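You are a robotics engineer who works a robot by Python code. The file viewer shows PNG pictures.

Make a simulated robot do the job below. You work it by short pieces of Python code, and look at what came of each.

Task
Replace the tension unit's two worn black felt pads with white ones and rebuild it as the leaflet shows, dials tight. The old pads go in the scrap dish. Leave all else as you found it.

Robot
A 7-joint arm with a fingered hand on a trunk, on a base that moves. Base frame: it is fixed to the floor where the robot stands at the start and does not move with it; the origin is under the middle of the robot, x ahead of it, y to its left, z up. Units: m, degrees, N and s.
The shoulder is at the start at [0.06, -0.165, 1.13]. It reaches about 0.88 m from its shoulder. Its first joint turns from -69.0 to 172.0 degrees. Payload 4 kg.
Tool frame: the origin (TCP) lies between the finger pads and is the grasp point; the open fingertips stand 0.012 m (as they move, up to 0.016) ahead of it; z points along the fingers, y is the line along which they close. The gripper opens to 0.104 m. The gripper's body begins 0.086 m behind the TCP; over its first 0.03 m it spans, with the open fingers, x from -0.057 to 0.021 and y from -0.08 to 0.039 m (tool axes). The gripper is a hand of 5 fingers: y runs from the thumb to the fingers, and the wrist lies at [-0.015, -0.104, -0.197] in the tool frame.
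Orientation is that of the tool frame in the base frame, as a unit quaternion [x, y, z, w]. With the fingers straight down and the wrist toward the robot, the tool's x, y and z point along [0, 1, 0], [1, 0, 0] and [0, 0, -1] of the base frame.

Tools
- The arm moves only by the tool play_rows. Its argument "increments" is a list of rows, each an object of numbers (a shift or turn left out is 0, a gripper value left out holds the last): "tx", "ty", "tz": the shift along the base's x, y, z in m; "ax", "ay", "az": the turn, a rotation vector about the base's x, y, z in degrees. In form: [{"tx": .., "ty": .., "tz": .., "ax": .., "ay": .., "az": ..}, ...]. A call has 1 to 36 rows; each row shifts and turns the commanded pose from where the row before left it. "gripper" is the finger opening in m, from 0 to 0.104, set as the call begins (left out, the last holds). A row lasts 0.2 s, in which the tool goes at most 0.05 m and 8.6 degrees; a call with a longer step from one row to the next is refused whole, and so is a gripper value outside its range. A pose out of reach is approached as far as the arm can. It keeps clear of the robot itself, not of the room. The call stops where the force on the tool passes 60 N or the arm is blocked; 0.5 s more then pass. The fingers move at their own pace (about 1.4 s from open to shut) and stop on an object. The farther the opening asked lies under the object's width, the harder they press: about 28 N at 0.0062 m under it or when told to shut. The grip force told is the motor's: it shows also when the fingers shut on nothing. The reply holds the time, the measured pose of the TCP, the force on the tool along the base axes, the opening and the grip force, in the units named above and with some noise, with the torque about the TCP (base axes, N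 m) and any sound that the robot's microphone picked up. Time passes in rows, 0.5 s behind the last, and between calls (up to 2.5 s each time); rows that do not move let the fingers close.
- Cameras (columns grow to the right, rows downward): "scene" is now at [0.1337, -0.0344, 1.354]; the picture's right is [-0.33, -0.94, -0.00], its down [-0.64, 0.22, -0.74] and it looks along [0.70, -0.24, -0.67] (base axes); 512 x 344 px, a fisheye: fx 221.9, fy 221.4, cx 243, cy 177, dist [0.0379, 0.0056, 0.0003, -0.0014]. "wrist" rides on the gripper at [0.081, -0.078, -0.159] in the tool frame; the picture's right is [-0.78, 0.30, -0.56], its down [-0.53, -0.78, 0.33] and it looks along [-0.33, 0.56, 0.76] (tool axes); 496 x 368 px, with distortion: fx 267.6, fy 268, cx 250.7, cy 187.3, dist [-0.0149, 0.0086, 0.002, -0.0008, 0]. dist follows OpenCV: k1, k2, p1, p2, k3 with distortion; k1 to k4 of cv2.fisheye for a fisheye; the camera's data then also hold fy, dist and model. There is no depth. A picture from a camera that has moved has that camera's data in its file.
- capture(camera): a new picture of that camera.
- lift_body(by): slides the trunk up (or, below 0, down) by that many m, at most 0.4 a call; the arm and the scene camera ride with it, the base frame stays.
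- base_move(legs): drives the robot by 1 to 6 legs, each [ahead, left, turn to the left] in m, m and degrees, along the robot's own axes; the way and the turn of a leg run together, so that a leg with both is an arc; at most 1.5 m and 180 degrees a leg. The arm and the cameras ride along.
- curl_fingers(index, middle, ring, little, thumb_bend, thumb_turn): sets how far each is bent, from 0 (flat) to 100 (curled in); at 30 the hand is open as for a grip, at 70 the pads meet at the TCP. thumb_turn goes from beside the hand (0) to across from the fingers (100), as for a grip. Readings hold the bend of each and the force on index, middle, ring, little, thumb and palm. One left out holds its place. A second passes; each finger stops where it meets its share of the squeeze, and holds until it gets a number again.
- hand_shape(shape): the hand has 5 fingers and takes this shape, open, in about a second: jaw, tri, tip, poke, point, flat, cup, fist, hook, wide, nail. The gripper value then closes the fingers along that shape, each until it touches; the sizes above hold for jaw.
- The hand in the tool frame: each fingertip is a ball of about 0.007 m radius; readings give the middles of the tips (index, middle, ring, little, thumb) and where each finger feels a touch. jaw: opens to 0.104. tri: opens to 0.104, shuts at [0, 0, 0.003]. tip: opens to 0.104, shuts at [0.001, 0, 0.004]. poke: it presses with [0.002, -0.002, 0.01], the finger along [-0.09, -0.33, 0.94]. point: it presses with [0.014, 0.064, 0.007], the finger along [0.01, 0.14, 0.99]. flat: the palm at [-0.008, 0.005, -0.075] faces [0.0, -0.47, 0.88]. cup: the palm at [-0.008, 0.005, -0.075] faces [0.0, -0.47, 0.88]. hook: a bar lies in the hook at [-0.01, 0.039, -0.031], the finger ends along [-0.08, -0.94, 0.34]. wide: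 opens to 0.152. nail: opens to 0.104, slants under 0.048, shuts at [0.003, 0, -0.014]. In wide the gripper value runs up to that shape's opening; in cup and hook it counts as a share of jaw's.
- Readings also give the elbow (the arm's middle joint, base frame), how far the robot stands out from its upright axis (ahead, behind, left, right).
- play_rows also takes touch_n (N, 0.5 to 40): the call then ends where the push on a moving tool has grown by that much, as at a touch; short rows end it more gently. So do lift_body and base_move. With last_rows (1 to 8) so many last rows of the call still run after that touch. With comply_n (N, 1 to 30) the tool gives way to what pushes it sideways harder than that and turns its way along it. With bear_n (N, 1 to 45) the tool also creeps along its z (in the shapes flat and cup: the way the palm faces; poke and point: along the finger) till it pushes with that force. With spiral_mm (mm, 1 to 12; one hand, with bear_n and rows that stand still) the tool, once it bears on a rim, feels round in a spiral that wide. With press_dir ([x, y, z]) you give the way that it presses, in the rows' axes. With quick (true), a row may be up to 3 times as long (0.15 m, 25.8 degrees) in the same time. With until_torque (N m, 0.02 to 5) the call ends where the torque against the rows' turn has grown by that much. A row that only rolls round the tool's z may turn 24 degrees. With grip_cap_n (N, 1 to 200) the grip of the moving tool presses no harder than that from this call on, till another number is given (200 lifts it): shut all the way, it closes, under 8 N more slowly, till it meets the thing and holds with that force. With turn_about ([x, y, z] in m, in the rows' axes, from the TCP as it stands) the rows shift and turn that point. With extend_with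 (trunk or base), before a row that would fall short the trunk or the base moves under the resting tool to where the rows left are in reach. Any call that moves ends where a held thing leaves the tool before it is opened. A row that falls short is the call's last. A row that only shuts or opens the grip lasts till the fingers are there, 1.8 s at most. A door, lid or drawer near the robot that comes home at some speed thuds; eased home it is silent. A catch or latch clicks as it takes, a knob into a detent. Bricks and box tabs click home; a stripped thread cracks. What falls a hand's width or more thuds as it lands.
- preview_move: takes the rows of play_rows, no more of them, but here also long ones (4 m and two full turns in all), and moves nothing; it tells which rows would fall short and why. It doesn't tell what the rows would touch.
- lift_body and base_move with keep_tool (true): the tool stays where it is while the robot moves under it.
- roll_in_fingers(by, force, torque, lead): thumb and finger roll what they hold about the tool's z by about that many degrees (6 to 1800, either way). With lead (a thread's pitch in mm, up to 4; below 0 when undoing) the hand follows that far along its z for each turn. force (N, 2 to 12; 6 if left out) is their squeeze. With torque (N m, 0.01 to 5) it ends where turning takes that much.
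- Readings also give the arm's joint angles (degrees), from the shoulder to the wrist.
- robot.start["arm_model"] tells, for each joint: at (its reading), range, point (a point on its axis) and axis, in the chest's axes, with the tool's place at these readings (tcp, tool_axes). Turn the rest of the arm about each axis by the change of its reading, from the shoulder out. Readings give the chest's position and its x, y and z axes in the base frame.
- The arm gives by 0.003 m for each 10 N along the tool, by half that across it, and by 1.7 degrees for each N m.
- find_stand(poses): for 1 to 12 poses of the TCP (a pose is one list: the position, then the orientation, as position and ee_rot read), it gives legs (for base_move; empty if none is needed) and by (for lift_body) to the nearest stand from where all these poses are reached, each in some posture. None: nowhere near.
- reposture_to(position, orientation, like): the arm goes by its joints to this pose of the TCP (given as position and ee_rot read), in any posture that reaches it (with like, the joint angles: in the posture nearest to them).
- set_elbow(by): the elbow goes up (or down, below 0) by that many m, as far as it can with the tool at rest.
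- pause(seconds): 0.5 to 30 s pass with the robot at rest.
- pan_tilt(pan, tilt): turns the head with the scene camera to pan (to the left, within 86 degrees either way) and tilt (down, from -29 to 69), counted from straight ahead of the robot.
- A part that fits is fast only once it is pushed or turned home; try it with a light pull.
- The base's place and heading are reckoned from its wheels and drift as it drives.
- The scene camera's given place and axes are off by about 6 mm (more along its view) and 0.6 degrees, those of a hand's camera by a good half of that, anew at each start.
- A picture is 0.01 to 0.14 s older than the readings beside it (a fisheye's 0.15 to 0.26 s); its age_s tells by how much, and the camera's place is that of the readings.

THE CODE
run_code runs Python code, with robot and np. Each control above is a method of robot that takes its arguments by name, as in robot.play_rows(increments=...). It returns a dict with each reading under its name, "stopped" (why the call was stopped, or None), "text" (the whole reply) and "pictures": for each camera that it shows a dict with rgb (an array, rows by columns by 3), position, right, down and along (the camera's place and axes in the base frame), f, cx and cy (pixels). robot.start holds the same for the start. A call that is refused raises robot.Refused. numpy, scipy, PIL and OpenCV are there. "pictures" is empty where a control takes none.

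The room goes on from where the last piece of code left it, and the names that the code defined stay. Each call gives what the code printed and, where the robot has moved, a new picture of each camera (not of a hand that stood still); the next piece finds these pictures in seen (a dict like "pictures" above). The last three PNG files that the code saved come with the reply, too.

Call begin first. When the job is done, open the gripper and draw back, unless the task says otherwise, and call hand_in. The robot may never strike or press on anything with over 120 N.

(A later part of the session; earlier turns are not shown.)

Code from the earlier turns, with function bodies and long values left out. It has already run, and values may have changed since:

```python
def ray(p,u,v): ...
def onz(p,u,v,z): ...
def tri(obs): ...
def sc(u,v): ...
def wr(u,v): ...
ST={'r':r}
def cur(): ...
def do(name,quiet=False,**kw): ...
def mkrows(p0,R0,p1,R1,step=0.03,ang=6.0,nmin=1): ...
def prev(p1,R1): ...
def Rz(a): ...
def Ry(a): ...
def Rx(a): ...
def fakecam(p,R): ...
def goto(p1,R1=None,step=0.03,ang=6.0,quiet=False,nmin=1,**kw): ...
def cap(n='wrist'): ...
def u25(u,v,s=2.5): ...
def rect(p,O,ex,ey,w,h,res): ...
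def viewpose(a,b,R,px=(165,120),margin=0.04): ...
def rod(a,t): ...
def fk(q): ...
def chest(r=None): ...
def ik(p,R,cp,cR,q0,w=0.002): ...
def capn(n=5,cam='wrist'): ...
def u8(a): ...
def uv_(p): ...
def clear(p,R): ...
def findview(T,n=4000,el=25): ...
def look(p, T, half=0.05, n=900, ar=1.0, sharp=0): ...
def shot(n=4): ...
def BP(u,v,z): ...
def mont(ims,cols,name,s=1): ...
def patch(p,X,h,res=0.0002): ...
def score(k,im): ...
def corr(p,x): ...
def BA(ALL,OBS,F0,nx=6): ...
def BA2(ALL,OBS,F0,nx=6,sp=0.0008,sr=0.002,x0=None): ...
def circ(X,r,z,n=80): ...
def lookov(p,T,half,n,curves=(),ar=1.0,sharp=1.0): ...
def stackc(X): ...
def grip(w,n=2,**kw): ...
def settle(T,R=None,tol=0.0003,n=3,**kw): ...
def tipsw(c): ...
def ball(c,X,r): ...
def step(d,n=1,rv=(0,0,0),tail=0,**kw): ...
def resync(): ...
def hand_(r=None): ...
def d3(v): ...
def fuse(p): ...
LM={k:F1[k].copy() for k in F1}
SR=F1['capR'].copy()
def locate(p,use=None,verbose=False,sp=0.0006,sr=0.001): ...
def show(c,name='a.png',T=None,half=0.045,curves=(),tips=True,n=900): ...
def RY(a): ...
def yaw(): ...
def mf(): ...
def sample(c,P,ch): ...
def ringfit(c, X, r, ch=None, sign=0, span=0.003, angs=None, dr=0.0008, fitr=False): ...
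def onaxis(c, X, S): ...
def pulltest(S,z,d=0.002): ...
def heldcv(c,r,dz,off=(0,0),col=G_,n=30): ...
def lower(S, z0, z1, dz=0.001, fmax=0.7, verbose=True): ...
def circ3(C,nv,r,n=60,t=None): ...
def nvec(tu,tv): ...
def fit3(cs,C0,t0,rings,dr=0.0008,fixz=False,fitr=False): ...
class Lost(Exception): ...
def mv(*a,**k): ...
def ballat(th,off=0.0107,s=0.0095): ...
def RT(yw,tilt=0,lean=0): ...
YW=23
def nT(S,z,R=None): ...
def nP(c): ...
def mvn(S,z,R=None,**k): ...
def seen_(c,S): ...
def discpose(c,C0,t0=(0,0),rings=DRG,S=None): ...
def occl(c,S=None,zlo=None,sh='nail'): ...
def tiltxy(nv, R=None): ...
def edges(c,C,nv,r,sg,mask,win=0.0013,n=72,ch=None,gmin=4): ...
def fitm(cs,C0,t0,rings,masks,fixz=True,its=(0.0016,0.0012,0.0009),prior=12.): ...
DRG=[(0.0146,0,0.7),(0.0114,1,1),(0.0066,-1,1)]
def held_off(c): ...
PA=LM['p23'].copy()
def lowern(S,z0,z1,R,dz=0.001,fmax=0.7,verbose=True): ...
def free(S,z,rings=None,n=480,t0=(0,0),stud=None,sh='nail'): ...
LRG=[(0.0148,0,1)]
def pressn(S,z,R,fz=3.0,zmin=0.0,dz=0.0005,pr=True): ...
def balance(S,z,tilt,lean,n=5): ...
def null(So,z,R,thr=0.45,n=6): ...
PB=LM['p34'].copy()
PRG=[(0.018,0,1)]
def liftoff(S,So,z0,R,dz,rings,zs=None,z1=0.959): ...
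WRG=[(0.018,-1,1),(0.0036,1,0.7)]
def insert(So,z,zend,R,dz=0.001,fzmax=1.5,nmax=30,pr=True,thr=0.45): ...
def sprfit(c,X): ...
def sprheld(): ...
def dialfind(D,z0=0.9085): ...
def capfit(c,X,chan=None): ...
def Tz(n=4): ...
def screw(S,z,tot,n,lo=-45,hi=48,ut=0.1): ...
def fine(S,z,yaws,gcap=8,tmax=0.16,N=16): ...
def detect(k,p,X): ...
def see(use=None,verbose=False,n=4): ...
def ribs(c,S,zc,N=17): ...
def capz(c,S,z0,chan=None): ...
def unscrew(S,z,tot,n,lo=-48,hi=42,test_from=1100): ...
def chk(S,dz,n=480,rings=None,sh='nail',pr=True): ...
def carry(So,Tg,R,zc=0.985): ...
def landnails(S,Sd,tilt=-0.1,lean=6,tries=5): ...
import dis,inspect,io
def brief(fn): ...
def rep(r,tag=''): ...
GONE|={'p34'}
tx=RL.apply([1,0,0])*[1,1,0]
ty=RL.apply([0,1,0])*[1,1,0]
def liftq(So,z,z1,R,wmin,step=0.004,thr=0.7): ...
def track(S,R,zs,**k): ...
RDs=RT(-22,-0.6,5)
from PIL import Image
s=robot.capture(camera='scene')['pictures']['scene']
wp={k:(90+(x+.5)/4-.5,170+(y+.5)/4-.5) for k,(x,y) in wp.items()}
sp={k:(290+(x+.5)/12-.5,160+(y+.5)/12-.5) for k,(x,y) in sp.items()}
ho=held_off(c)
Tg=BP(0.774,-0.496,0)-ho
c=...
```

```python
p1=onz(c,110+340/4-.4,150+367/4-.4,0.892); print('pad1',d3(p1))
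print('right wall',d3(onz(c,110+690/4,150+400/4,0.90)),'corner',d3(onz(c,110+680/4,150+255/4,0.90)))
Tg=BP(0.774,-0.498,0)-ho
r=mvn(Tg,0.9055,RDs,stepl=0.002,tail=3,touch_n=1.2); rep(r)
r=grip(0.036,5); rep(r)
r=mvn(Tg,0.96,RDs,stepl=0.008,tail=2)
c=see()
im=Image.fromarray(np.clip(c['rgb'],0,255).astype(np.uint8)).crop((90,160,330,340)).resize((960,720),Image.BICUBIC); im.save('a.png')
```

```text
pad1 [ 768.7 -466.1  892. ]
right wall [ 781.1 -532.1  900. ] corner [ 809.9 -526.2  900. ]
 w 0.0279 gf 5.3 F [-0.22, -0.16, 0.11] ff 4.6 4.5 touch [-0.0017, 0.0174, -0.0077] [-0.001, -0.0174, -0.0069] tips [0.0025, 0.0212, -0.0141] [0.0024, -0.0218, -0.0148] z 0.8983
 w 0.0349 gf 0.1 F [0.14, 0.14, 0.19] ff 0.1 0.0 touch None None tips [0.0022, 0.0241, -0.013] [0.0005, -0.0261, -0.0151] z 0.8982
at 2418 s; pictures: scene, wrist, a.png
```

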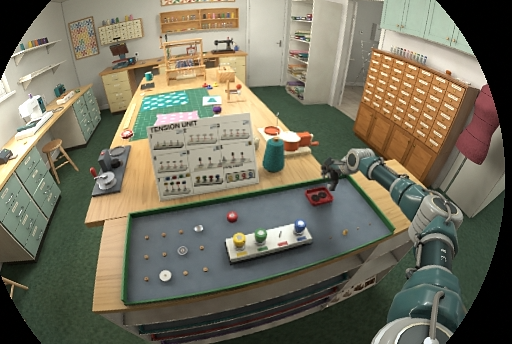

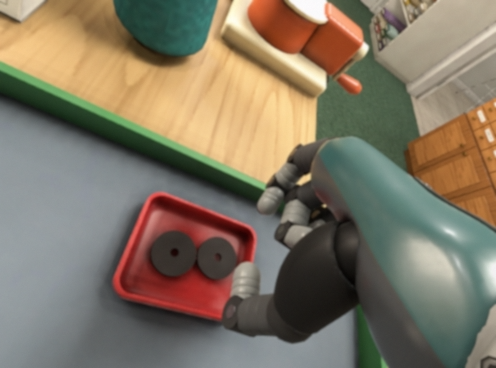

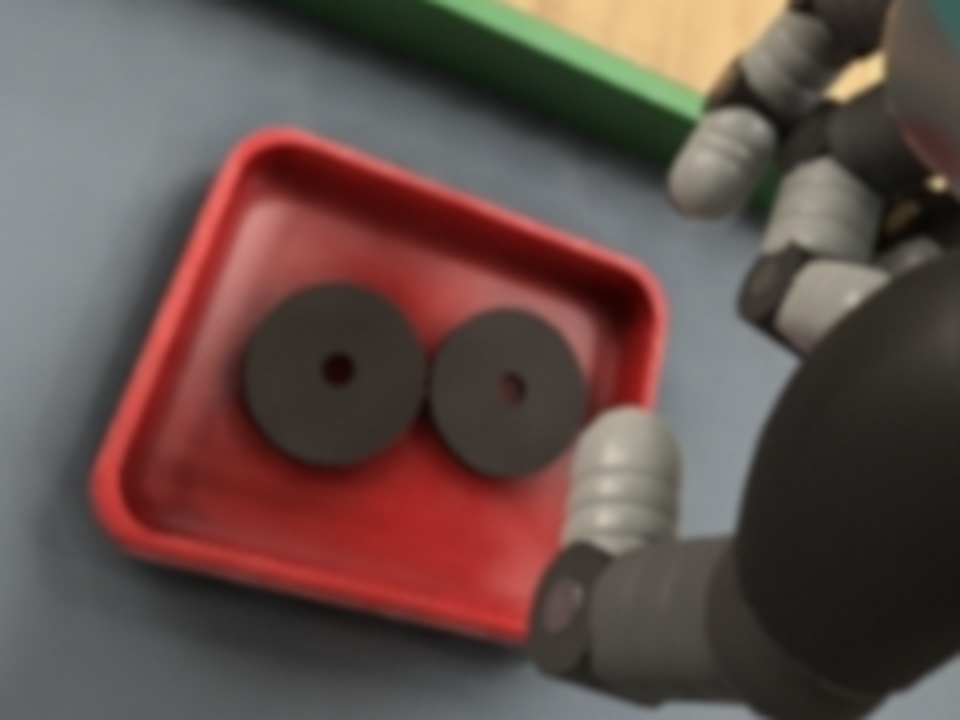

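```python
ims=[]
RL=RT(YW,-0.6,6)
PW=np.array(LM['padL'][:3])
mvn(Tg,1.0,RDs,stepl=0.015,tail=0)
mvn(BP(0.70,-0.30,0),1.0,RT(5,-0.6,5.5),stepl=0.02,ang=4,tail=0)
mvn(BP(0.66,-0.05,0),1.0,RL,stepl=0.025,ang=4,tail=0)
mvn(PW,0.96,RL,stepl=0.025)
grip(0.046,4)
c=see(); print(seen_(c,PW),c['nlm'])
mvn(PW,0.915,RL,stepl=0.008)
GONE|={'padL'}
c=free(PW,0.898,rings=WRG); print(seen_(c,PW),c['nlm'])
mont(ims,1,'a.png')
```

```text
[ -0.3  -0.1 961.4] 5
free off [-0.9  0.6  0. ] tilt xy [ 1.4 -0.7] 0.11
[  0.    1.9 914.5] 2
at 2431 s; pictures: scene, wrist, a.png
```

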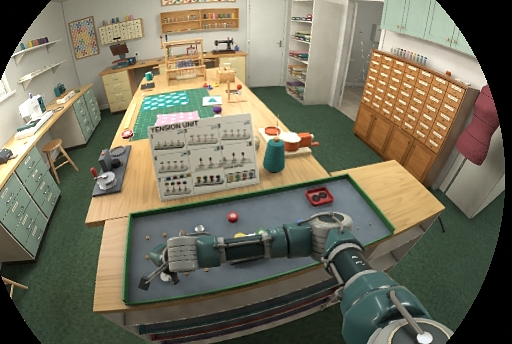

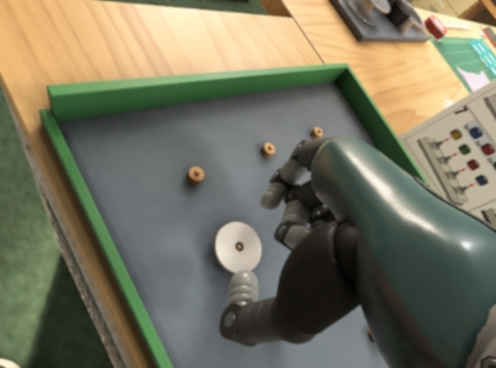

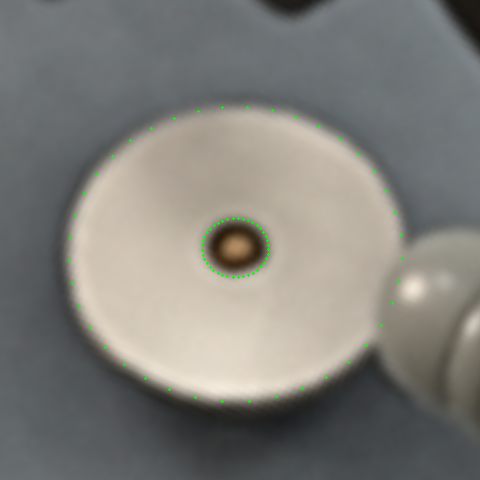

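```python
ims=[]
C=c['C'].copy()
grip(0.040,3)
Sd=C*[1,1,0]+0.0012*tx+0.0005*ty
mvn(Sd,0.904,RL,stepl=0.003)
c=free(PW,0.898,rings=WRG); print(seen_(c,Sd),c['nlm'])
Sd=c['C']*[1,1,0]+0.0012*tx+0.0005*ty
z=0.8948
r=mvn(Sd,z,RL,stepl=0.002,tail=3); rep(r)
c=see(); print(seen_(c,Sd),c['nlm'])
r=mvn(Sd,z,RL,tail=3); rep(r)
r=grip(0.022,10,grip_cap_n=3); rep(r)
r=grip(0.022,4,grip_cap_n=5); rep(r)
c=chk(None,0.003,rings=WRG)
mont(ims,2,'a.png')
```

```text
free off [-1.1  0.6  0. ] tilt xy [0.4 0.1] 0.11
[ -0.5   1.  903.8] 2
 w 0.0416 gf 0.0 F [-0.13, -0.05, -0.04] ff 0.1 0.0 touch None None tips [0.0024, 0.0265, -0.0135] [0.0008, -0.0281, -0.0149] z 0.8886
[ -0.5  -0.  895. ] 2
 w 0.0416 gf 0.1 F [0.01, 0.22, 0.2] ff 0.0 0.1 touch None None tips [0.0024, 0.0265, -0.0135] [0.0008, -0.0281, -0.0149] z 0.8884
 w 0.0282 gf 3.2 F [-0.17, -0.04, 1.06] ff 4.2 3.7 touch [-0.0001, 0.0156, -0.0091] [-0.0007, -0.0172, -0.0078] tips [0.0019, 0.0208, -0.0146] [0.0025, -0.0228, -0.0152] z 0.889
 w 0.0272 gf 5.0 F [0.27, -0.12, 1.91] ff 5.8 5.0 touch [0.0, 0.0163, -0.0072] [-0.001, -0.018, -0.0077] tips [0.0019, 0.0208, -0.0146] [0.0025, -0.0228, -0.0152] z 0.8891
nail [  0.    0.  895.6] off [-0.3 -0.9 -3.1] tilt xy [0.2 1.1] 0.17 w 0.0272 ff 5.7 0.1 5.1 F [0.21, -0.45, 2.46] touch [[0.0, 0.0148, -0.0079], [-0.0014, -0.0178, -0.0089]]
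at 2441 s; pictures: scene, wrist, a.png
```

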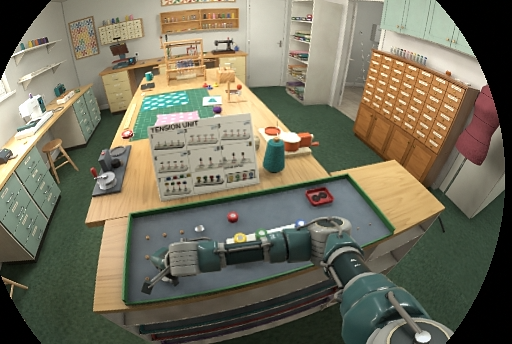

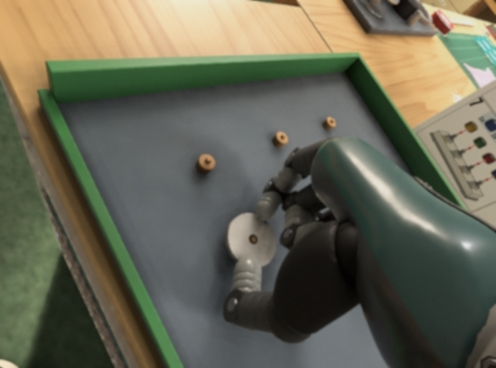

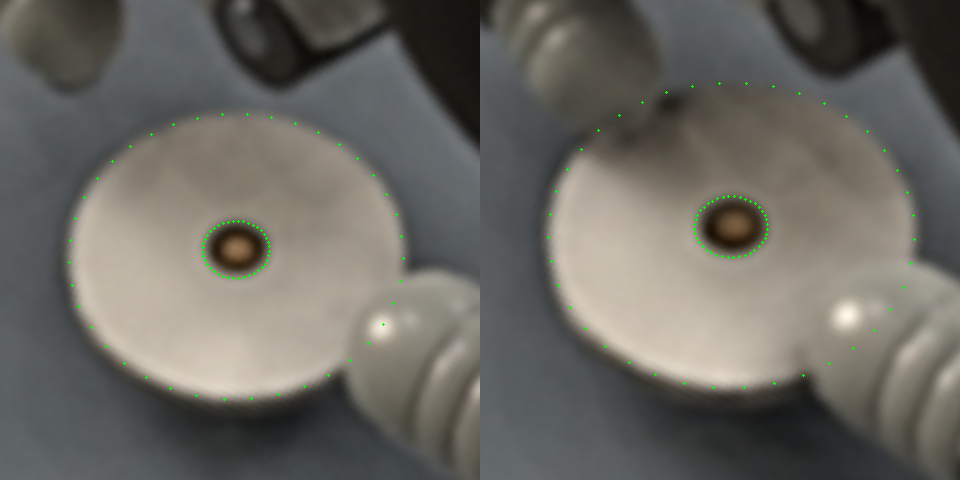

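```python
ims=[]
try:
    r=mvn(Sd,0.915,RL,stepl=0.005,tail=2); rep(r)
    c=chk(None,0.0025,rings=WRG)
    ho=held_off(c); print(d3(ho))
    if ST['r']['width']>0.0255:
        carry(Sd,SR-ho,RL,zc=0.99)
        r=mvn(SR-ho,0.966,RL,stepl=0.006,tail=2); rep(r)
        c=chk(SR,0.0025,rings=WRG)
        ho=held_off(c); print(d3(ho))
except Lost as e: print(e)
mont(ims,2,'a.png')
```

```text
w 0.0269 gf 5.3 F [0.1, -0.63, 0.15] ff 4.6 4.6 touch [-0.0009, 0.0156, -0.0084] [-0.0023, -0.0176, -0.0067] tips [0.0022, 0.0193, -0.013] [0.0025, -0.0228, -0.0152] z 0.9081
nail [  0.    0.  914.5] off [-0.3 -0.9 -2.6] tilt xy [2.7 2. ] 0.11 w 0.0269 ff 4.7 0.1 4.6 F [-0.2, 0.16, 0.16] touch [[-0.0012, 0.0158, -0.0082], [-0.0019, -0.0176, -0.0071]]
[-0.5 -1.   0. ]
 w 0.0269 gf 5.2 F [0.13, 0.23, 0.17] ff 4.7 4.5 touch [-0.0021, 0.0164, -0.0087] [-0.0021, -0.0182, -0.0069] tips [0.0022, 0.0193, -0.013] [0.0025, -0.0228, -0.0152] z 0.9593
nail [  1.1   0.5 967.1] off [-0.5 -1.  -2.6] tilt xy [4.9 0. ] 0.09 w 0.0269 ff 4.7 0.0 4.5 F [-0.06, -0.12, 0.17] touch [[-0.0023, 0.0162, -0.0077], [-0.0026, -0.0181, -0.0074]]
[-0.4 -1.2  0. ]
at 2455 s; pictures: scene, wrist, a.png
```

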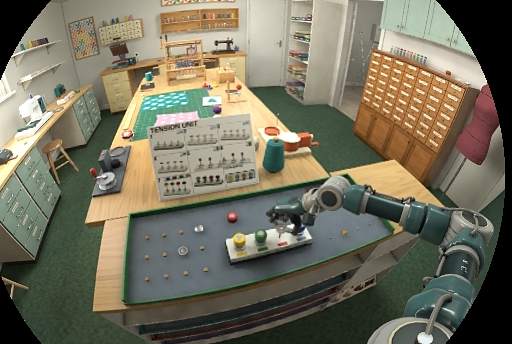

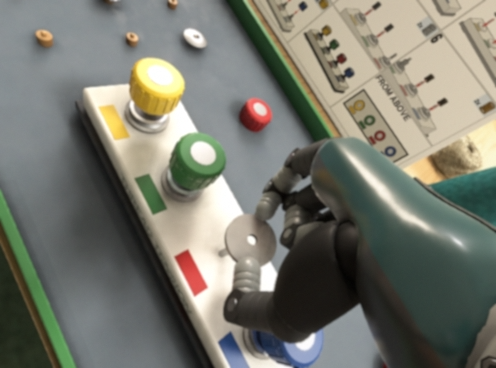

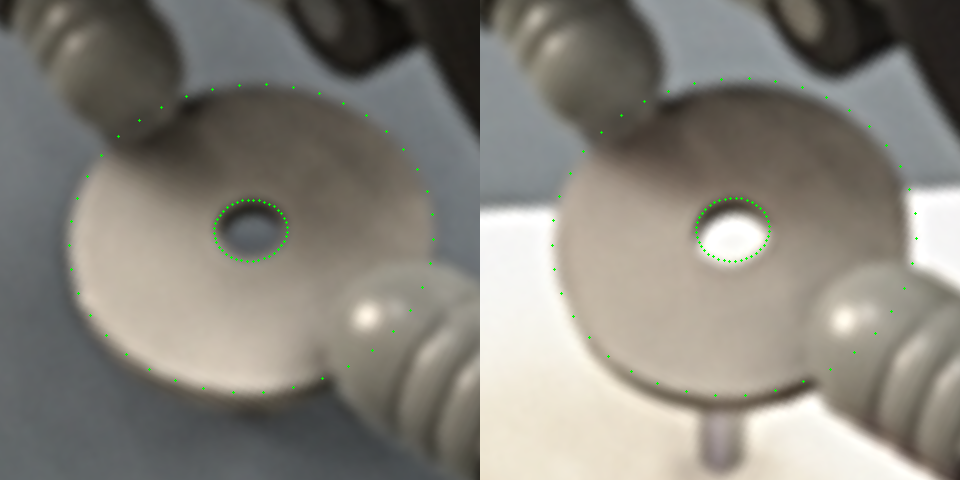

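```python
ims=[]
S_=SR
SRr=SR+BP(-0.0006,0.0005,0)*[1,1,0]
try:
    mvn(SRr-ho,0.962,RL,stepl=0.002); c=see(); print(seen_(c,SRr-ho))
    So,z,why=insert(SRr-ho,0.960,0.952,RL,dz=0.002,fzmax=0.7)
    print(z,why)
    c=chk(SR,0.0025,rings=WRG)
except Lost as e: print(e)
mont(ims,1,'a.png')
```

```text
[  0.6  -0.6 962.5]
  z 0.96 at [-0.2  1.7] F [ 0.02  0.1  -0.01] 4.7 4.5
  z 0.958 at [-0.2  1.7] F [-0.19  0.2  -0.02] 2.1 0.1
STOP: stopped in row 1: the held thing left the tool; the commanded pose is now the measured one
  off by [ 2.4 -0.4  2.1]
stopped in row 1: the held thing left the tool; the commanded pose is now the measured one
Traceback (most recent call last):
  File "code159", line 10, in <module>
    mont(ims,1,'a.png')
    ~~~~^^^^^^^^^^^^^^^
  File "code19", line 18, in mont
    h,w=ims[0].shape[:2]; rows=-(-len(ims)//cols); M=np.zeros((rows*h,cols*w,3),np.uint8)
        ~~~^^^
IndexError: list index out of range
at 2461 s; pictures: scene, wrist
```

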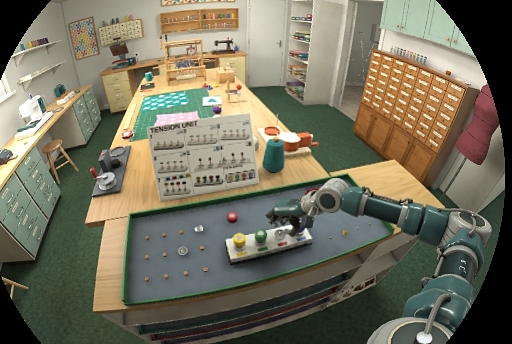

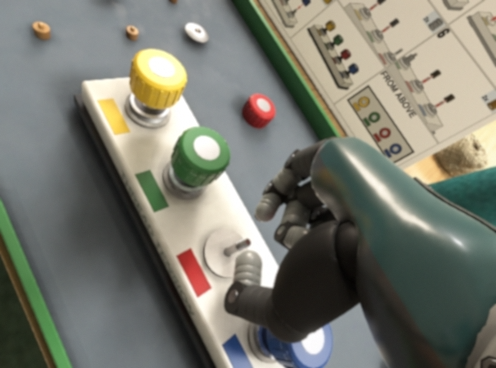

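```python
ims=[]
grip(0.044,6)
mvn(SR,0.945,RL,stepl=0.004)
c=free(SR,0.9244,rings=WRG,stud=SR)
mvn(SR+BP(0.0,-0.012,0)*[1,1,0],0.97,RL,stepl=0.006)
c=free(SR,0.9244,rings=WRG,stud=SR)
mont(ims,2,'a.png')
```

```text
free off [ 0.9  0.4 -0. ] tilt xy [ 4.2 -7.2] 0.02
free off [ 1.4  0.8 -0. ] tilt xy [  5.8 -10.6] 0.08
at 2466 s; pictures: scene, wrist, a.png
```

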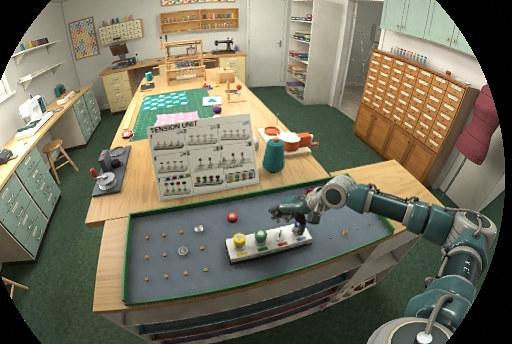

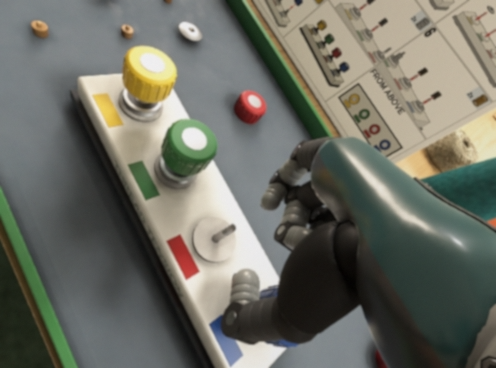

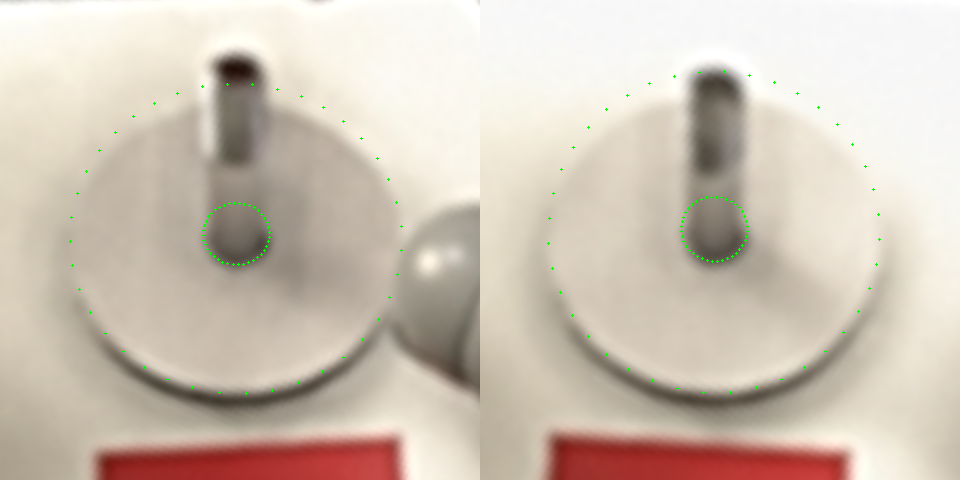

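```python
ims=[]
RL=RT(YW,-0.3,10)
grip(0.040,1)
carry(SR,PB,RL,zc=0.99)
mvn(PB,0.94,RL,stepl=0.01); c=see(); print(seen_(c,PB),c['nlm'])
mvn(PB,0.906,RL,stepl=0.005)
c=free(PB,0.8945,rings=LRG); print(seen_(c,PB),c['nlm'])
mont(ims,1,'a.png')
```

```text
[  1.1   1.1 939.7] 6
free off [-0.3 -0.7  0. ] tilt xy [-0.  -2.4] 0.09
[ -0.1  -0.3 907.4] 5
at 2478 s; pictures: scene, wrist, a.png
```

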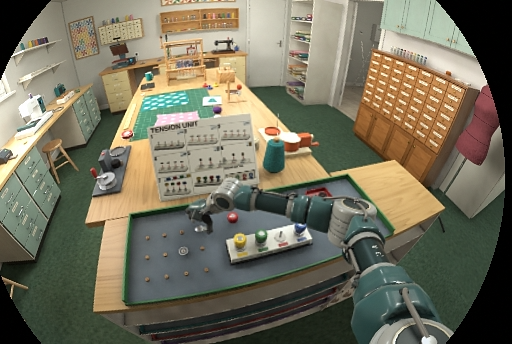

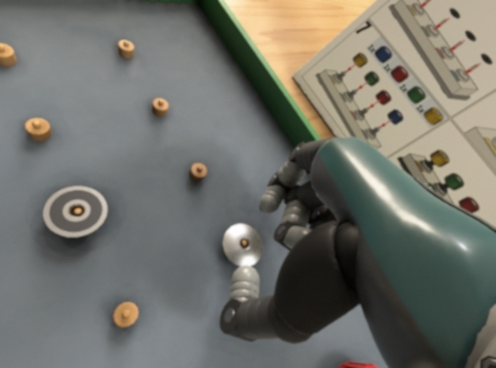

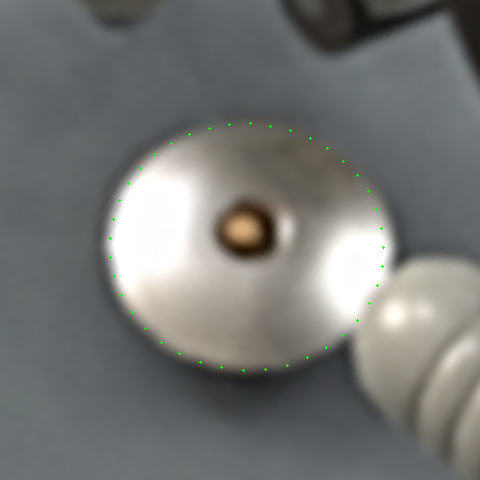

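```python
ims=[]
Sd=c['C']*[1,1,0]+0.0005*ty
mvn(Sd,0.899,RL,stepl=0.002); c=see(); print(seen_(c,Sd),c['nlm'])
z=0.8932
r=mvn(Sd,z,RL,stepl=0.002,tail=3); c=see(); print(seen_(c,Sd),c['nlm'])
r=mvn(Sd,z,RL,tail=3); rep(r)
r=grip(0.012,12,grip_cap_n=3); rep(r)
c=chk(None,0.0012,rings=LRG)
mont(ims,1,'a.png')
```

```text
[ -0.6   0.8 899.1] 5
[ -0.5  -0.3 893.4] 5
 w 0.0406 gf 0.2 F [-0.12, 0.06, 0.23] ff 0.0 0.1 touch None None tips [0.001, 0.0267, -0.014] [0.0018, -0.0282, -0.0152] z 0.8856
 w 0.0217 gf 3.0 F [-0.15, -0.25, 1.28] ff 1.9 1.7 touch [0.0015, 0.0097, -0.0094] [0.0011, -0.015, -0.0124] tips [0.0034, 0.0139, -0.0143] [0.0018, -0.0216, -0.0143] z 0.886
nail [  0.    0.  893.3] off [ 0.3 -1.9 -1.2] tilt xy [6.2 0.9] 0.07 w 0.0217 ff 1.9 0.0 1.8 F [-0.54, -0.54, 1.72] touch [[0.0018, 0.0095, -0.0095], [0.0009, -0.0156, -0.012]]
at 2486 s; pictures: scene, wrist, a.png
```

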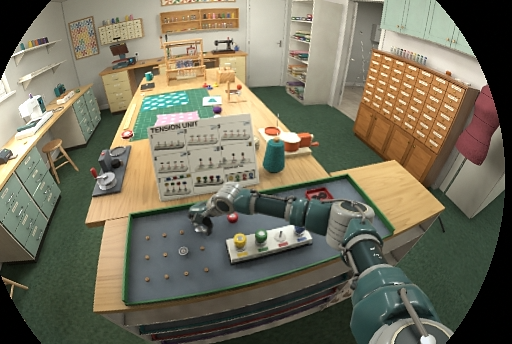

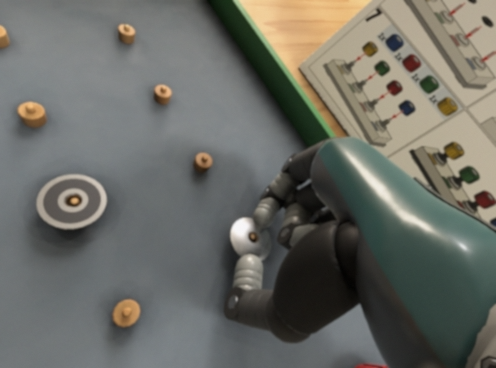

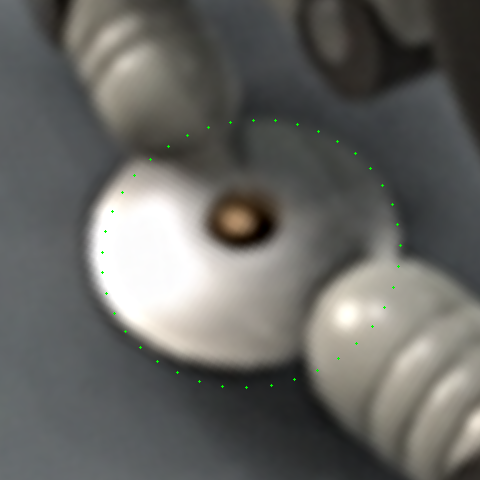

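```python
ims=[]
r=grip(0.036,8); rep(r)
mvn(Sd,0.902,RL,stepl=0.002)
c=free(PB,0.8945,rings=LRG); print(seen_(c,PB),c['nlm'])
mont(ims,1,'a.png')
```

```text
w 0.0369 gf 0.0 F [-0.13, 0.0, 0.38] ff 0.0 0.0 touch None None tips [0.0018, 0.025, -0.0145] [0.0011, -0.0256, -0.0163] z 0.8856
free off [-0.8 -0.7  0. ] tilt xy [ 1.6 -2. ] 0.09
[  1.1   0.3 902.4] 5
at 2491 s; pictures: scene, wrist, a.png
```

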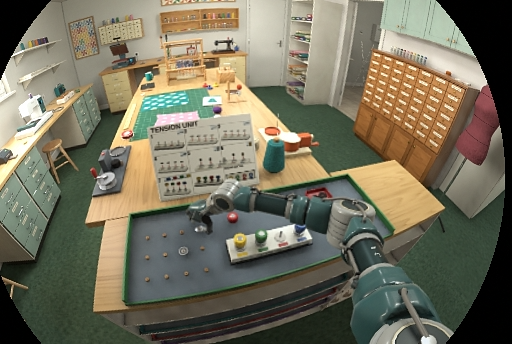

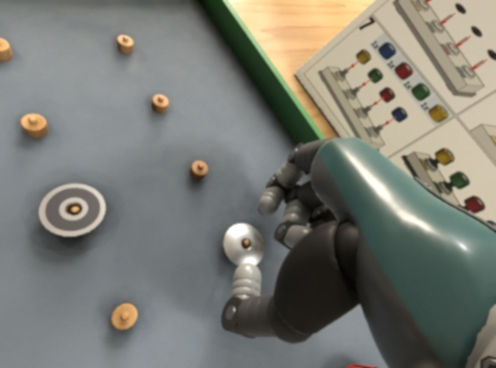

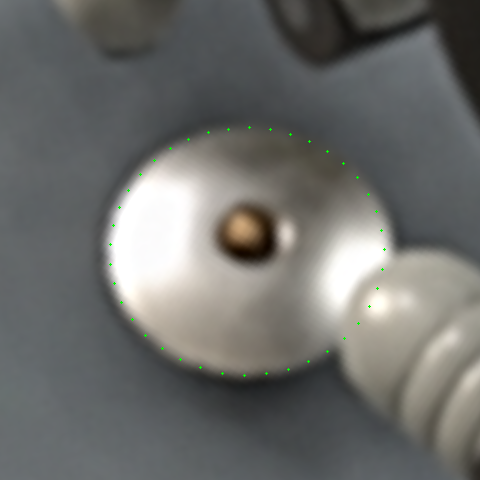

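```python
ims=[]
RL=RT(YW,0.4,9)
Sd=c['C']*[1,1,0]+0.0008*tx+0.0002*ty
grip(0.032,4)
mvn(Sd,0.898,RL,stepl=0.002); c=see(); print(seen_(c,Sd),c['nlm'])
z=0.8941
for i in range(3):
    r=mvn(Sd,z,RL,stepl=0.002,tail=3); c=see(); print(seen_(c,Sd),c['nlm'])
    if abs(nP(c)[2]-z)<0.0003 and np.linalg.norm((nP(c)-Sd)[:2])<0.0007: break
rep(ST['r'])
r=grip(0.012,12,grip_cap_n=3); rep(r)
c=chk(None,0.001,rings=LRG)
mont(ims,1,'a.png')
```

```text
[ -0.1  -0.4 898.1] 5
[ -0.5  -0.4 893.5] 5
[ -0.5  -0.4 893.5] 5
[  0.   -0.1 894. ] 5
 w 0.032 gf 0.0 F [-0.49, -0.27, -0.11] ff 0.0 0.0 touch None None tips [0.0021, 0.023, -0.0134] [0.0011, -0.0237, -0.0164] z 0.8872
 w 0.0222 gf 3.0 F [-0.18, 0.06, 0.37] ff 4.6 2.9 touch [0.0017, 0.0133, -0.0074] [0.0029, -0.0152, -0.0089] tips [0.003, 0.0171, -0.0146] [0.0023, -0.0201, -0.0157] z 0.8871
nail [  0.   0. 894.] off [-0.7 -0.1 -1.1] tilt xy [1.4 1.7] 0.18 w 0.0222 ff 4.6 0.0 2.9 F [-0.07, -0.08, 0.07] touch [[0.0021, 0.0133, -0.0082], [0.0035, -0.0147, -0.0091]]
at 2501 s; pictures: scene, wrist, a.png
```

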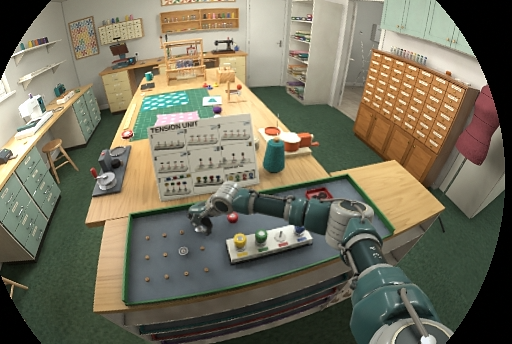

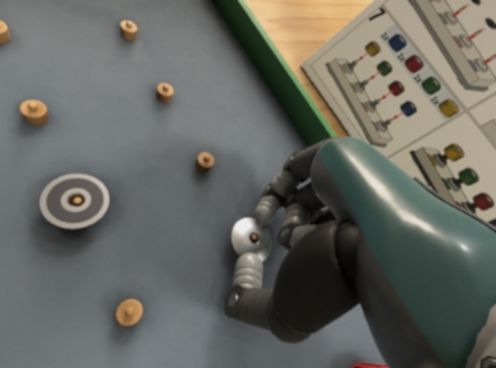

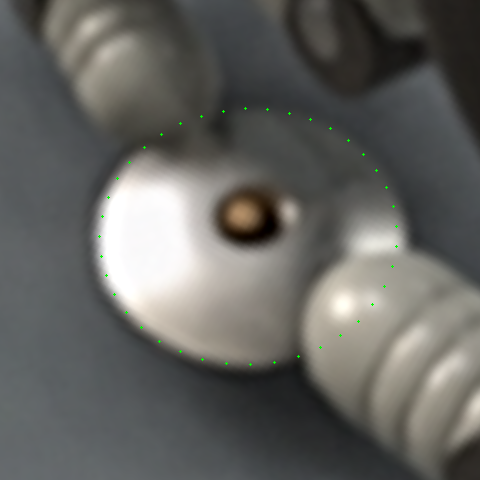

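```python
ims=[]
try:
    r=mvn(Sd,0.91,RL,stepl=0.004,tail=2); rep(r)
    c=chk(None,0.001,rings=LRG)
    ho=held_off(c); print(d3(ho))
    if ST['r']['width']>0.0205 and min(ST['r']['finger forces'][0],ST['r']['finger forces'][4])>1.2:
        carry(Sd,SRr-ho,RL,zc=0.99)
        r=mvn(SRr-ho,0.966,RL,stepl=0.006,tail=2); rep(r)
        c=chk(SR,0.001,rings=LRG)
        print(d3(held_off(c)))
except Lost as e: print(e)
mont(ims,2,'a.png')
```

```text
w 0.0222 gf 2.7 F [0.4, -0.12, -0.36] ff 4.6 2.9 touch [0.0028, 0.0127, -0.0079] [0.003, -0.0158, -0.0093] tips [0.003, 0.0171, -0.0146] [0.0023, -0.0201, -0.0157] z 0.904
nail [  0.    0.  909.9] off [-0.6 -0.1 -1.1] tilt xy [0.3 2.4] 0.12 w 0.0222 ff 4.7 0.0 3.0 F [0.11, 0.07, -0.16] touch [[0.0016, 0.0129, -0.0072], [0.0031, -0.0154, -0.009]]
[ 0.4 -0.7  0. ]
 w 0.0222 gf 2.5 F [0.22, -0.22, -0.6] ff 6.0 3.2 touch [0.0015, 0.0126, -0.0083] [0.003, -0.015, -0.0085] tips [0.003, 0.0171, -0.0146] [0.0023, -0.0201, -0.0157] z 0.9588
nail [ -1.5   1.6 966.3] off [-0.6 -0.2 -1.1] tilt xy [2.6 3.5] 0.1 w 0.0222 ff 6.0 0.1 3.2 F [0.27, -0.42, -0.13] touch [[0.0003, 0.0127, -0.0076], [0.0034, -0.0148, -0.0089]]
[ 0.3 -0.8  0. ]
at 2514 s; pictures: scene, wrist, a.png
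```

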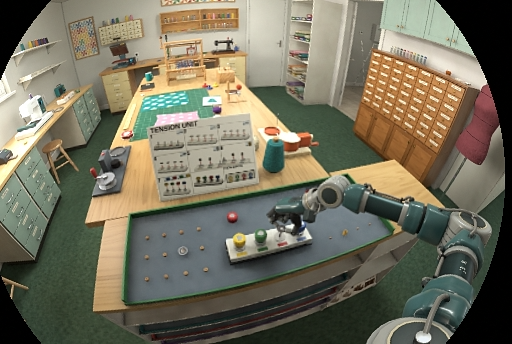

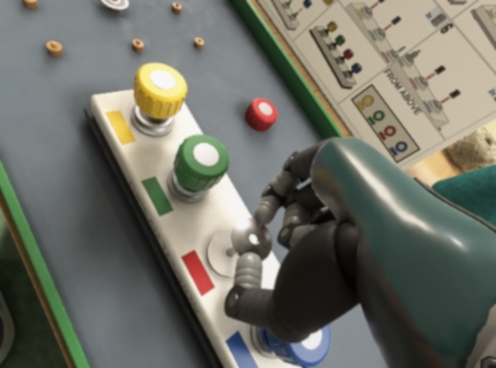

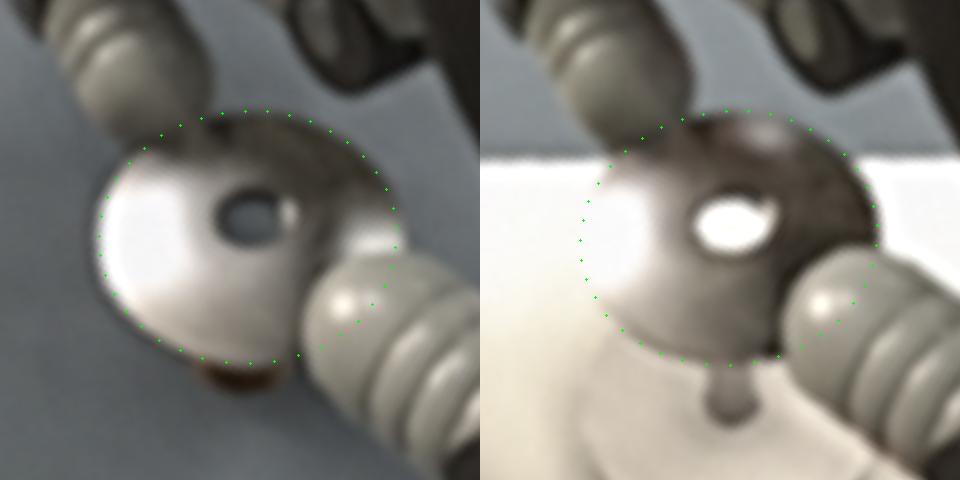

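```python
ims=[]
SRr=SR+BP(-0.0003,0.0007,0)*[1,1,0]
ho=held_off(c)
try:
    for i in range(2):
        mvn(SRr-ho,0.961,RL,stepl=0.002); c=see(); print(seen_(c,SRr-ho))
    So,z,why=insert(SRr-ho,0.959,0.951,RL,dz=0.001,fzmax=0.7)
    print(z,why)
    c=chk(SR,0.001,rings=LRG)
    mont(ims,1,'a.png')
except Lost as e: print(e)
```

```text
[ -0.2   0.2 961.7]
[ -0.8   0.4 961.1]
  z 0.959 at [-0.6  1.5] F [0.06 0.05 0.1 ] 6.0 3.2
  z 0.958 at [-0.6  1.5] F [-0.09 -0.46 -0.14] 6.0 3.1
  z 0.957 at [-0.6  1.1] F [-0.04  0.18  0.04] 6.1 3.1
  z 0.956 at [-0.6  1.1] F [-0.1   0.   -0.17] 6.1 3.2
  z 0.955 at [-0.6  1.1] F [ 0.04 -0.1  -0.31] 5.8 3.4
  z 0.954 at [-0.6  1.1] F [ 0.15 -0.05 -0.19] 4.3 2.5
  z 0.953 at [-0.6  1.1] F [ 0.05 -0.16 -0.2 ] 6.6 5.1
  z 0.952 at [-0.6  1.1] F [-0.02 -0.06 -0.1 ] 6.6 5.2
  z 0.951 at [-0.6  1.1] F [-0.06  0.1  -0.36] 2.7 2.5
0.951 done
nail [ -0.4   1.6 950.9] off [ 0.1 -0.8 -1. ] tilt xy [-4.8  1.5] 0.12 w 0.0125 ff 2.0 0.0 2.2 F [-0.07, 0.11, -0.22] touch [[0.0027, 0.0092, -0.0083], [0.0028, -0.0114, -0.0088]]
at 2533 s; pictures: scene, wrist, a.png
```

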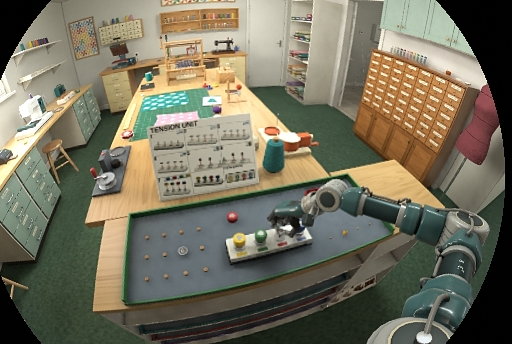

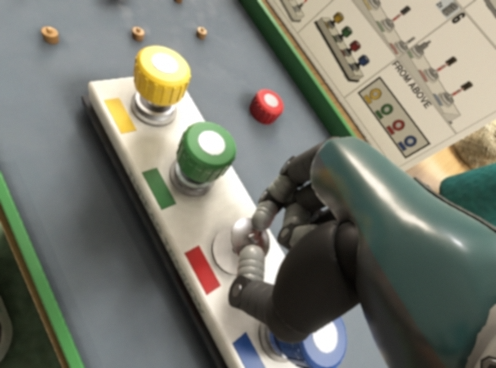

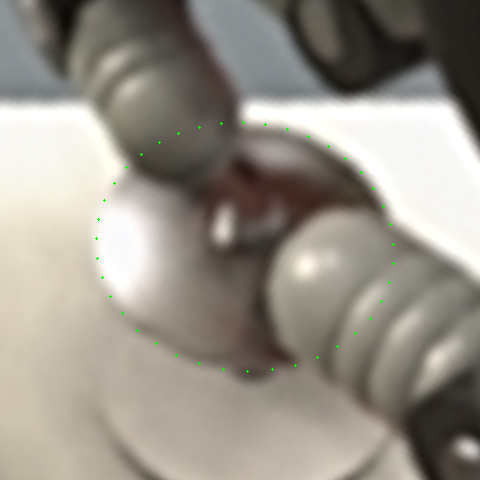

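```python
ims=[]
try:
    So,z,why=insert(So,0.948,0.930,RL,dz=0.003,fzmax=0.7); print(z,why)
    c=chk(SR,0.001,rings=LRG)
    if why=='done':
        So,z,why=insert(So,0.9285,0.9235,RL,dz=0.0007,fzmax=0.7); print(z,why)
        c=chk(SR,0.001,rings=LRG)
    mont(ims,2,'a.png')
except Lost as e: print(e)
```

```text
z 0.948 at [-0.6  1.1] F [-0.07 -0.06  0.26] 0.0 0.5
STOP: stopped in row 2: the held thing left the tool; the commanded pose is now the measured one
  off by [0.9 1.2 3.1]
stopped in row 2: the held thing left the tool; the commanded pose is now the measured one
at 2536 s; pictures: scene, wrist
```

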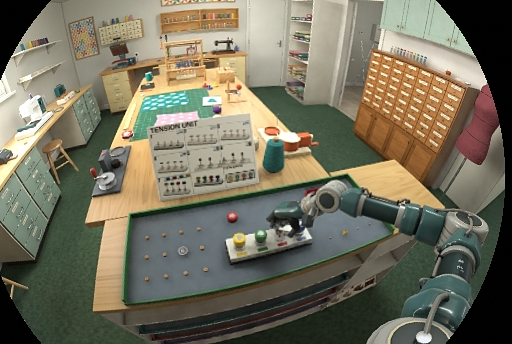

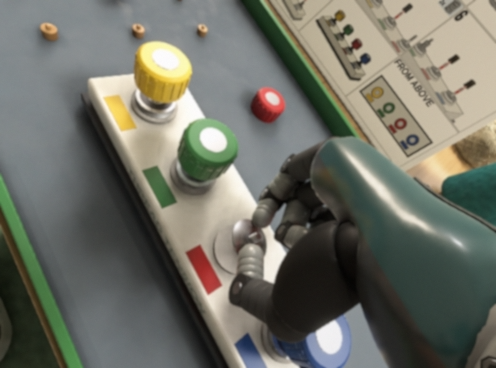

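```python
ims=[]
c=chk(SR,0.001,rings=LRG); rep(ST['r'])
show(c,'a.png',T=nP(c),half=0.035,tips=False,n=900)
```

```text
nail [ -0.3   1.7 947.2] off [-0.8  0.1 -1.1] tilt xy [-5.2 -3.8] 0.16 w 0.0131 ff 0.1 0.0 2.5 F [-0.84, -0.04, 0.15] touch [None, [0.0037, -0.0102, -0.0072]]
 w 0.0131 gf 0.1 F [-0.84, -0.04, 0.15] ff 0.1 2.5 touch None [0.0037, -0.0102, -0.0072] tips [0.0023, 0.0144, -0.014] [0.0024, -0.0144, -0.0151] z 0.9412
at 2536 s; pictures: scene, wrist, a.png
```

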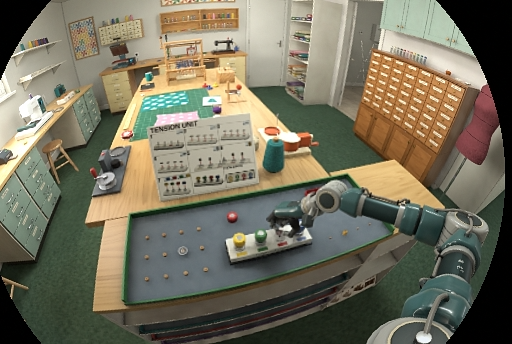

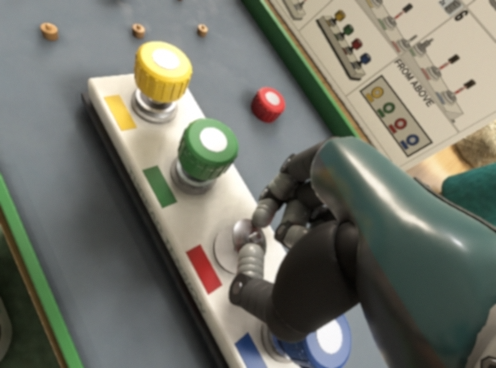

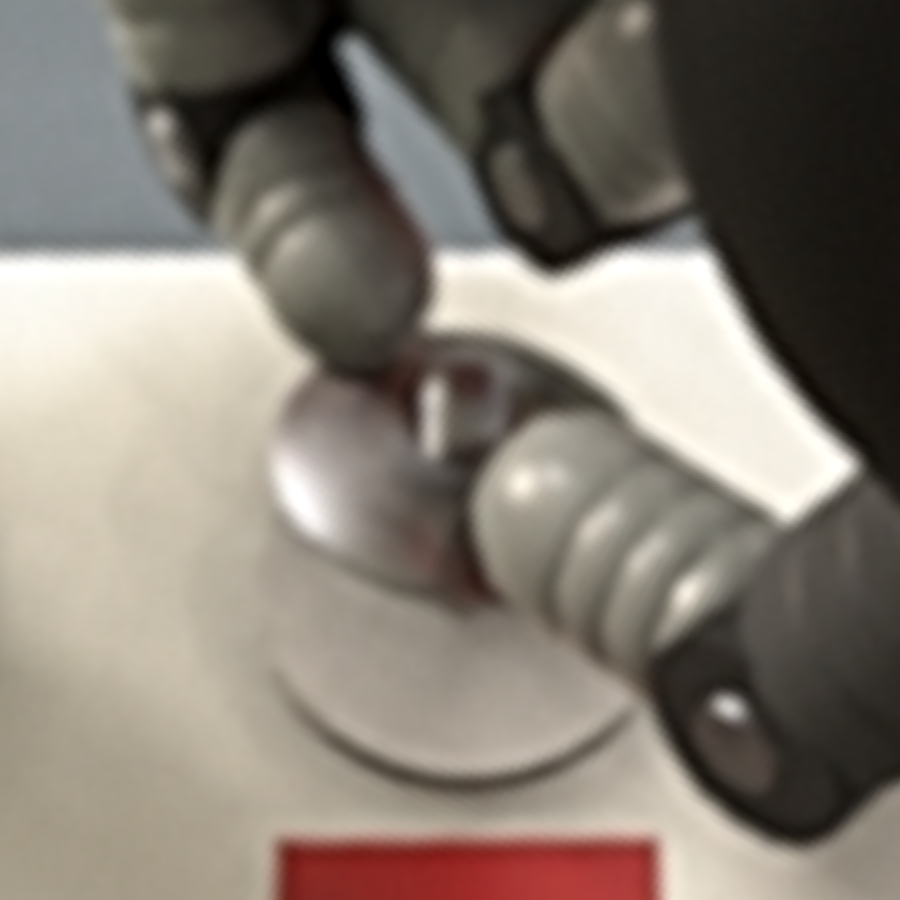

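```python
ims=[]
for zz in (0.943,0.939,0.935,0.931):
    try:
        r=mvn(So,zz,RL,stepl=0.001,tail=3); rep(r,zz)
    except Lost as e:
        print('lost flag'); c=see(); r=ST['r']
    if r['mean force'][2]>1.5: break
c=see(); ims.append(show(c,None,T=nP(c),half=0.03,tips=False,n=600))
r=grip(0.036,8); rep(r)
c=see(); ims.append(show(c,None,T=nP(c),half=0.03,tips=False,n=600))
mont(ims,2,'a.png')
```

```text
0.943 w 0.0133 gf 0.0 F [-1.74, -0.17, 0.78] ff 0.4 5.0 touch None [0.0031, -0.0101, -0.0077] tips [0.0023, 0.0144, -0.014] [0.002, -0.0135, -0.0147] z 0.9364
0.939 w 0.0132 gf 0.0 F [-1.68, 1.08, 0.01] ff 0.1 6.9 touch None [0.0046, -0.0089, -0.0075] tips [0.0023, 0.0144, -0.014] [0.0035, -0.0142, -0.0162] z 0.9318
0.935 w 0.0118 gf 0.0 F [-1.55, 0.74, 0.5] ff 1.1 9.7 touch [0.0054, 0.0086, -0.0062] [0.0028, -0.0104, -0.0082] tips [0.0022, 0.0132, -0.0126] [0.0007, -0.0143, -0.0157] z 0.9272
0.931 w 0.0125 gf 0.1 F [-1.01, -0.33, 0.46] ff 1.5 7.3 touch [0.0049, 0.0092, -0.0064] [0.0041, -0.009, -0.0079] tips [0.003, 0.0139, -0.0137] [0.0007, -0.0143, -0.0157] z 0.9249
 w 0.0371 gf 0.1 F [-0.05, -0.17, 0.2] ff 0.0 0.1 touch None None tips [0.0023, 0.0257, -0.0145] [0.002, -0.0252, -0.0145] z 0.9237
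at 2547 s; pictures: scene, wrist, a.png
```

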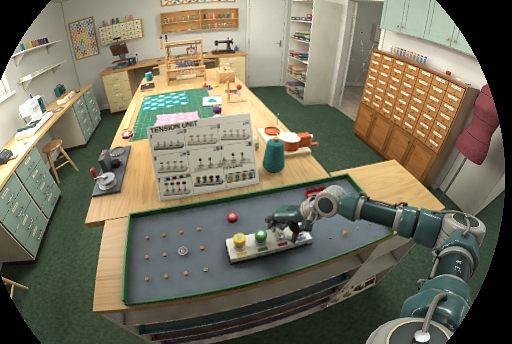

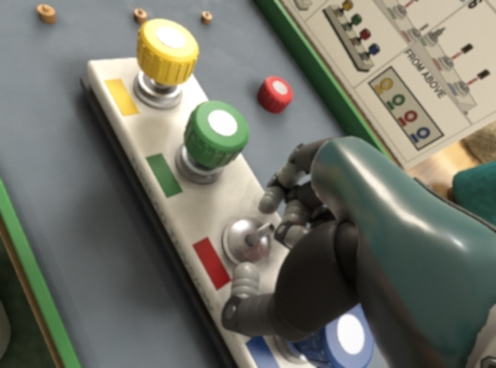

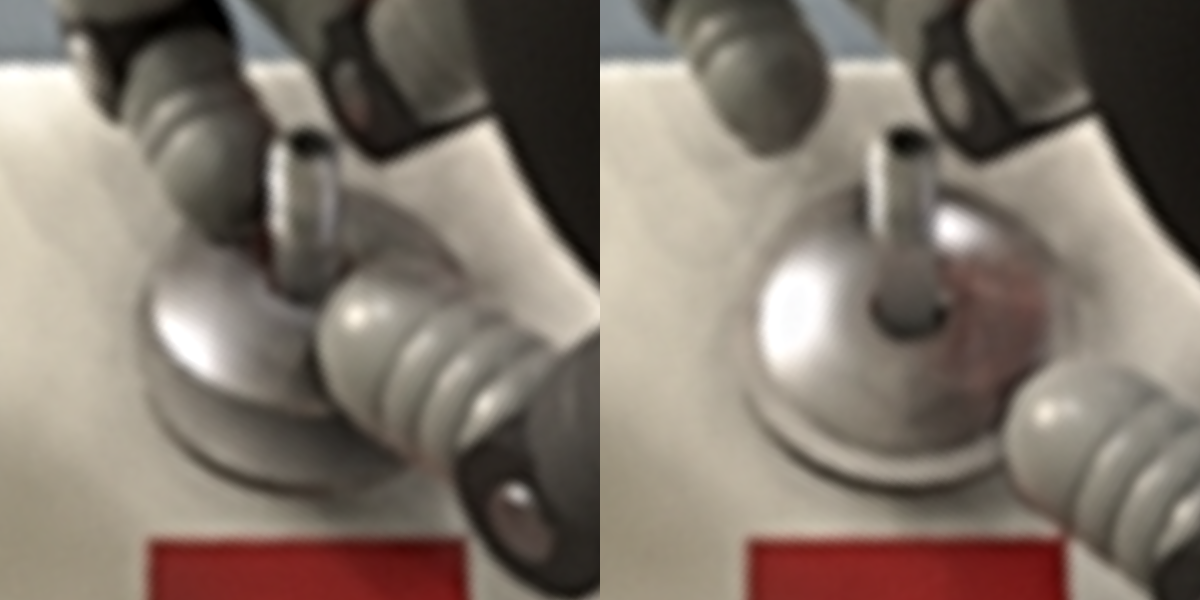

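```python
ims=[]
grip(0.040,3)
mvn(SR,0.945,RL,stepl=0.004)
c=free(SR,0.9245,rings=LRG,stud=SR)
RL=RT(YW,0.2,11)
carry(SR,PA,RL,zc=0.99)
mvn(PA,0.94,RL,stepl=0.01); c=see(); print(seen_(c,PA),c['nlm'])
mvn(PA,0.908,RL,stepl=0.005)
print(DRG)
c=free(PA,0.8975,rings=DRG); print(seen_(c,PA),c['nlm'])
mont(ims,2,'a.png')
```

```text
free off [-0.1  0.3  0. ] tilt xy [ 3.8 -4. ] 0.09
[  1.   -0.8 940.3] 5
[(0.0146, 0, 0.7), (0.0114, 1, 1), (0.0066, -1, 1)]
free off [-0.7  0.5  0. ] tilt xy [ 5.7 -7.6] 0.23
[  1.   -0.2 907.3] 5
at 2563 s; pictures: scene, wrist, a.png
```

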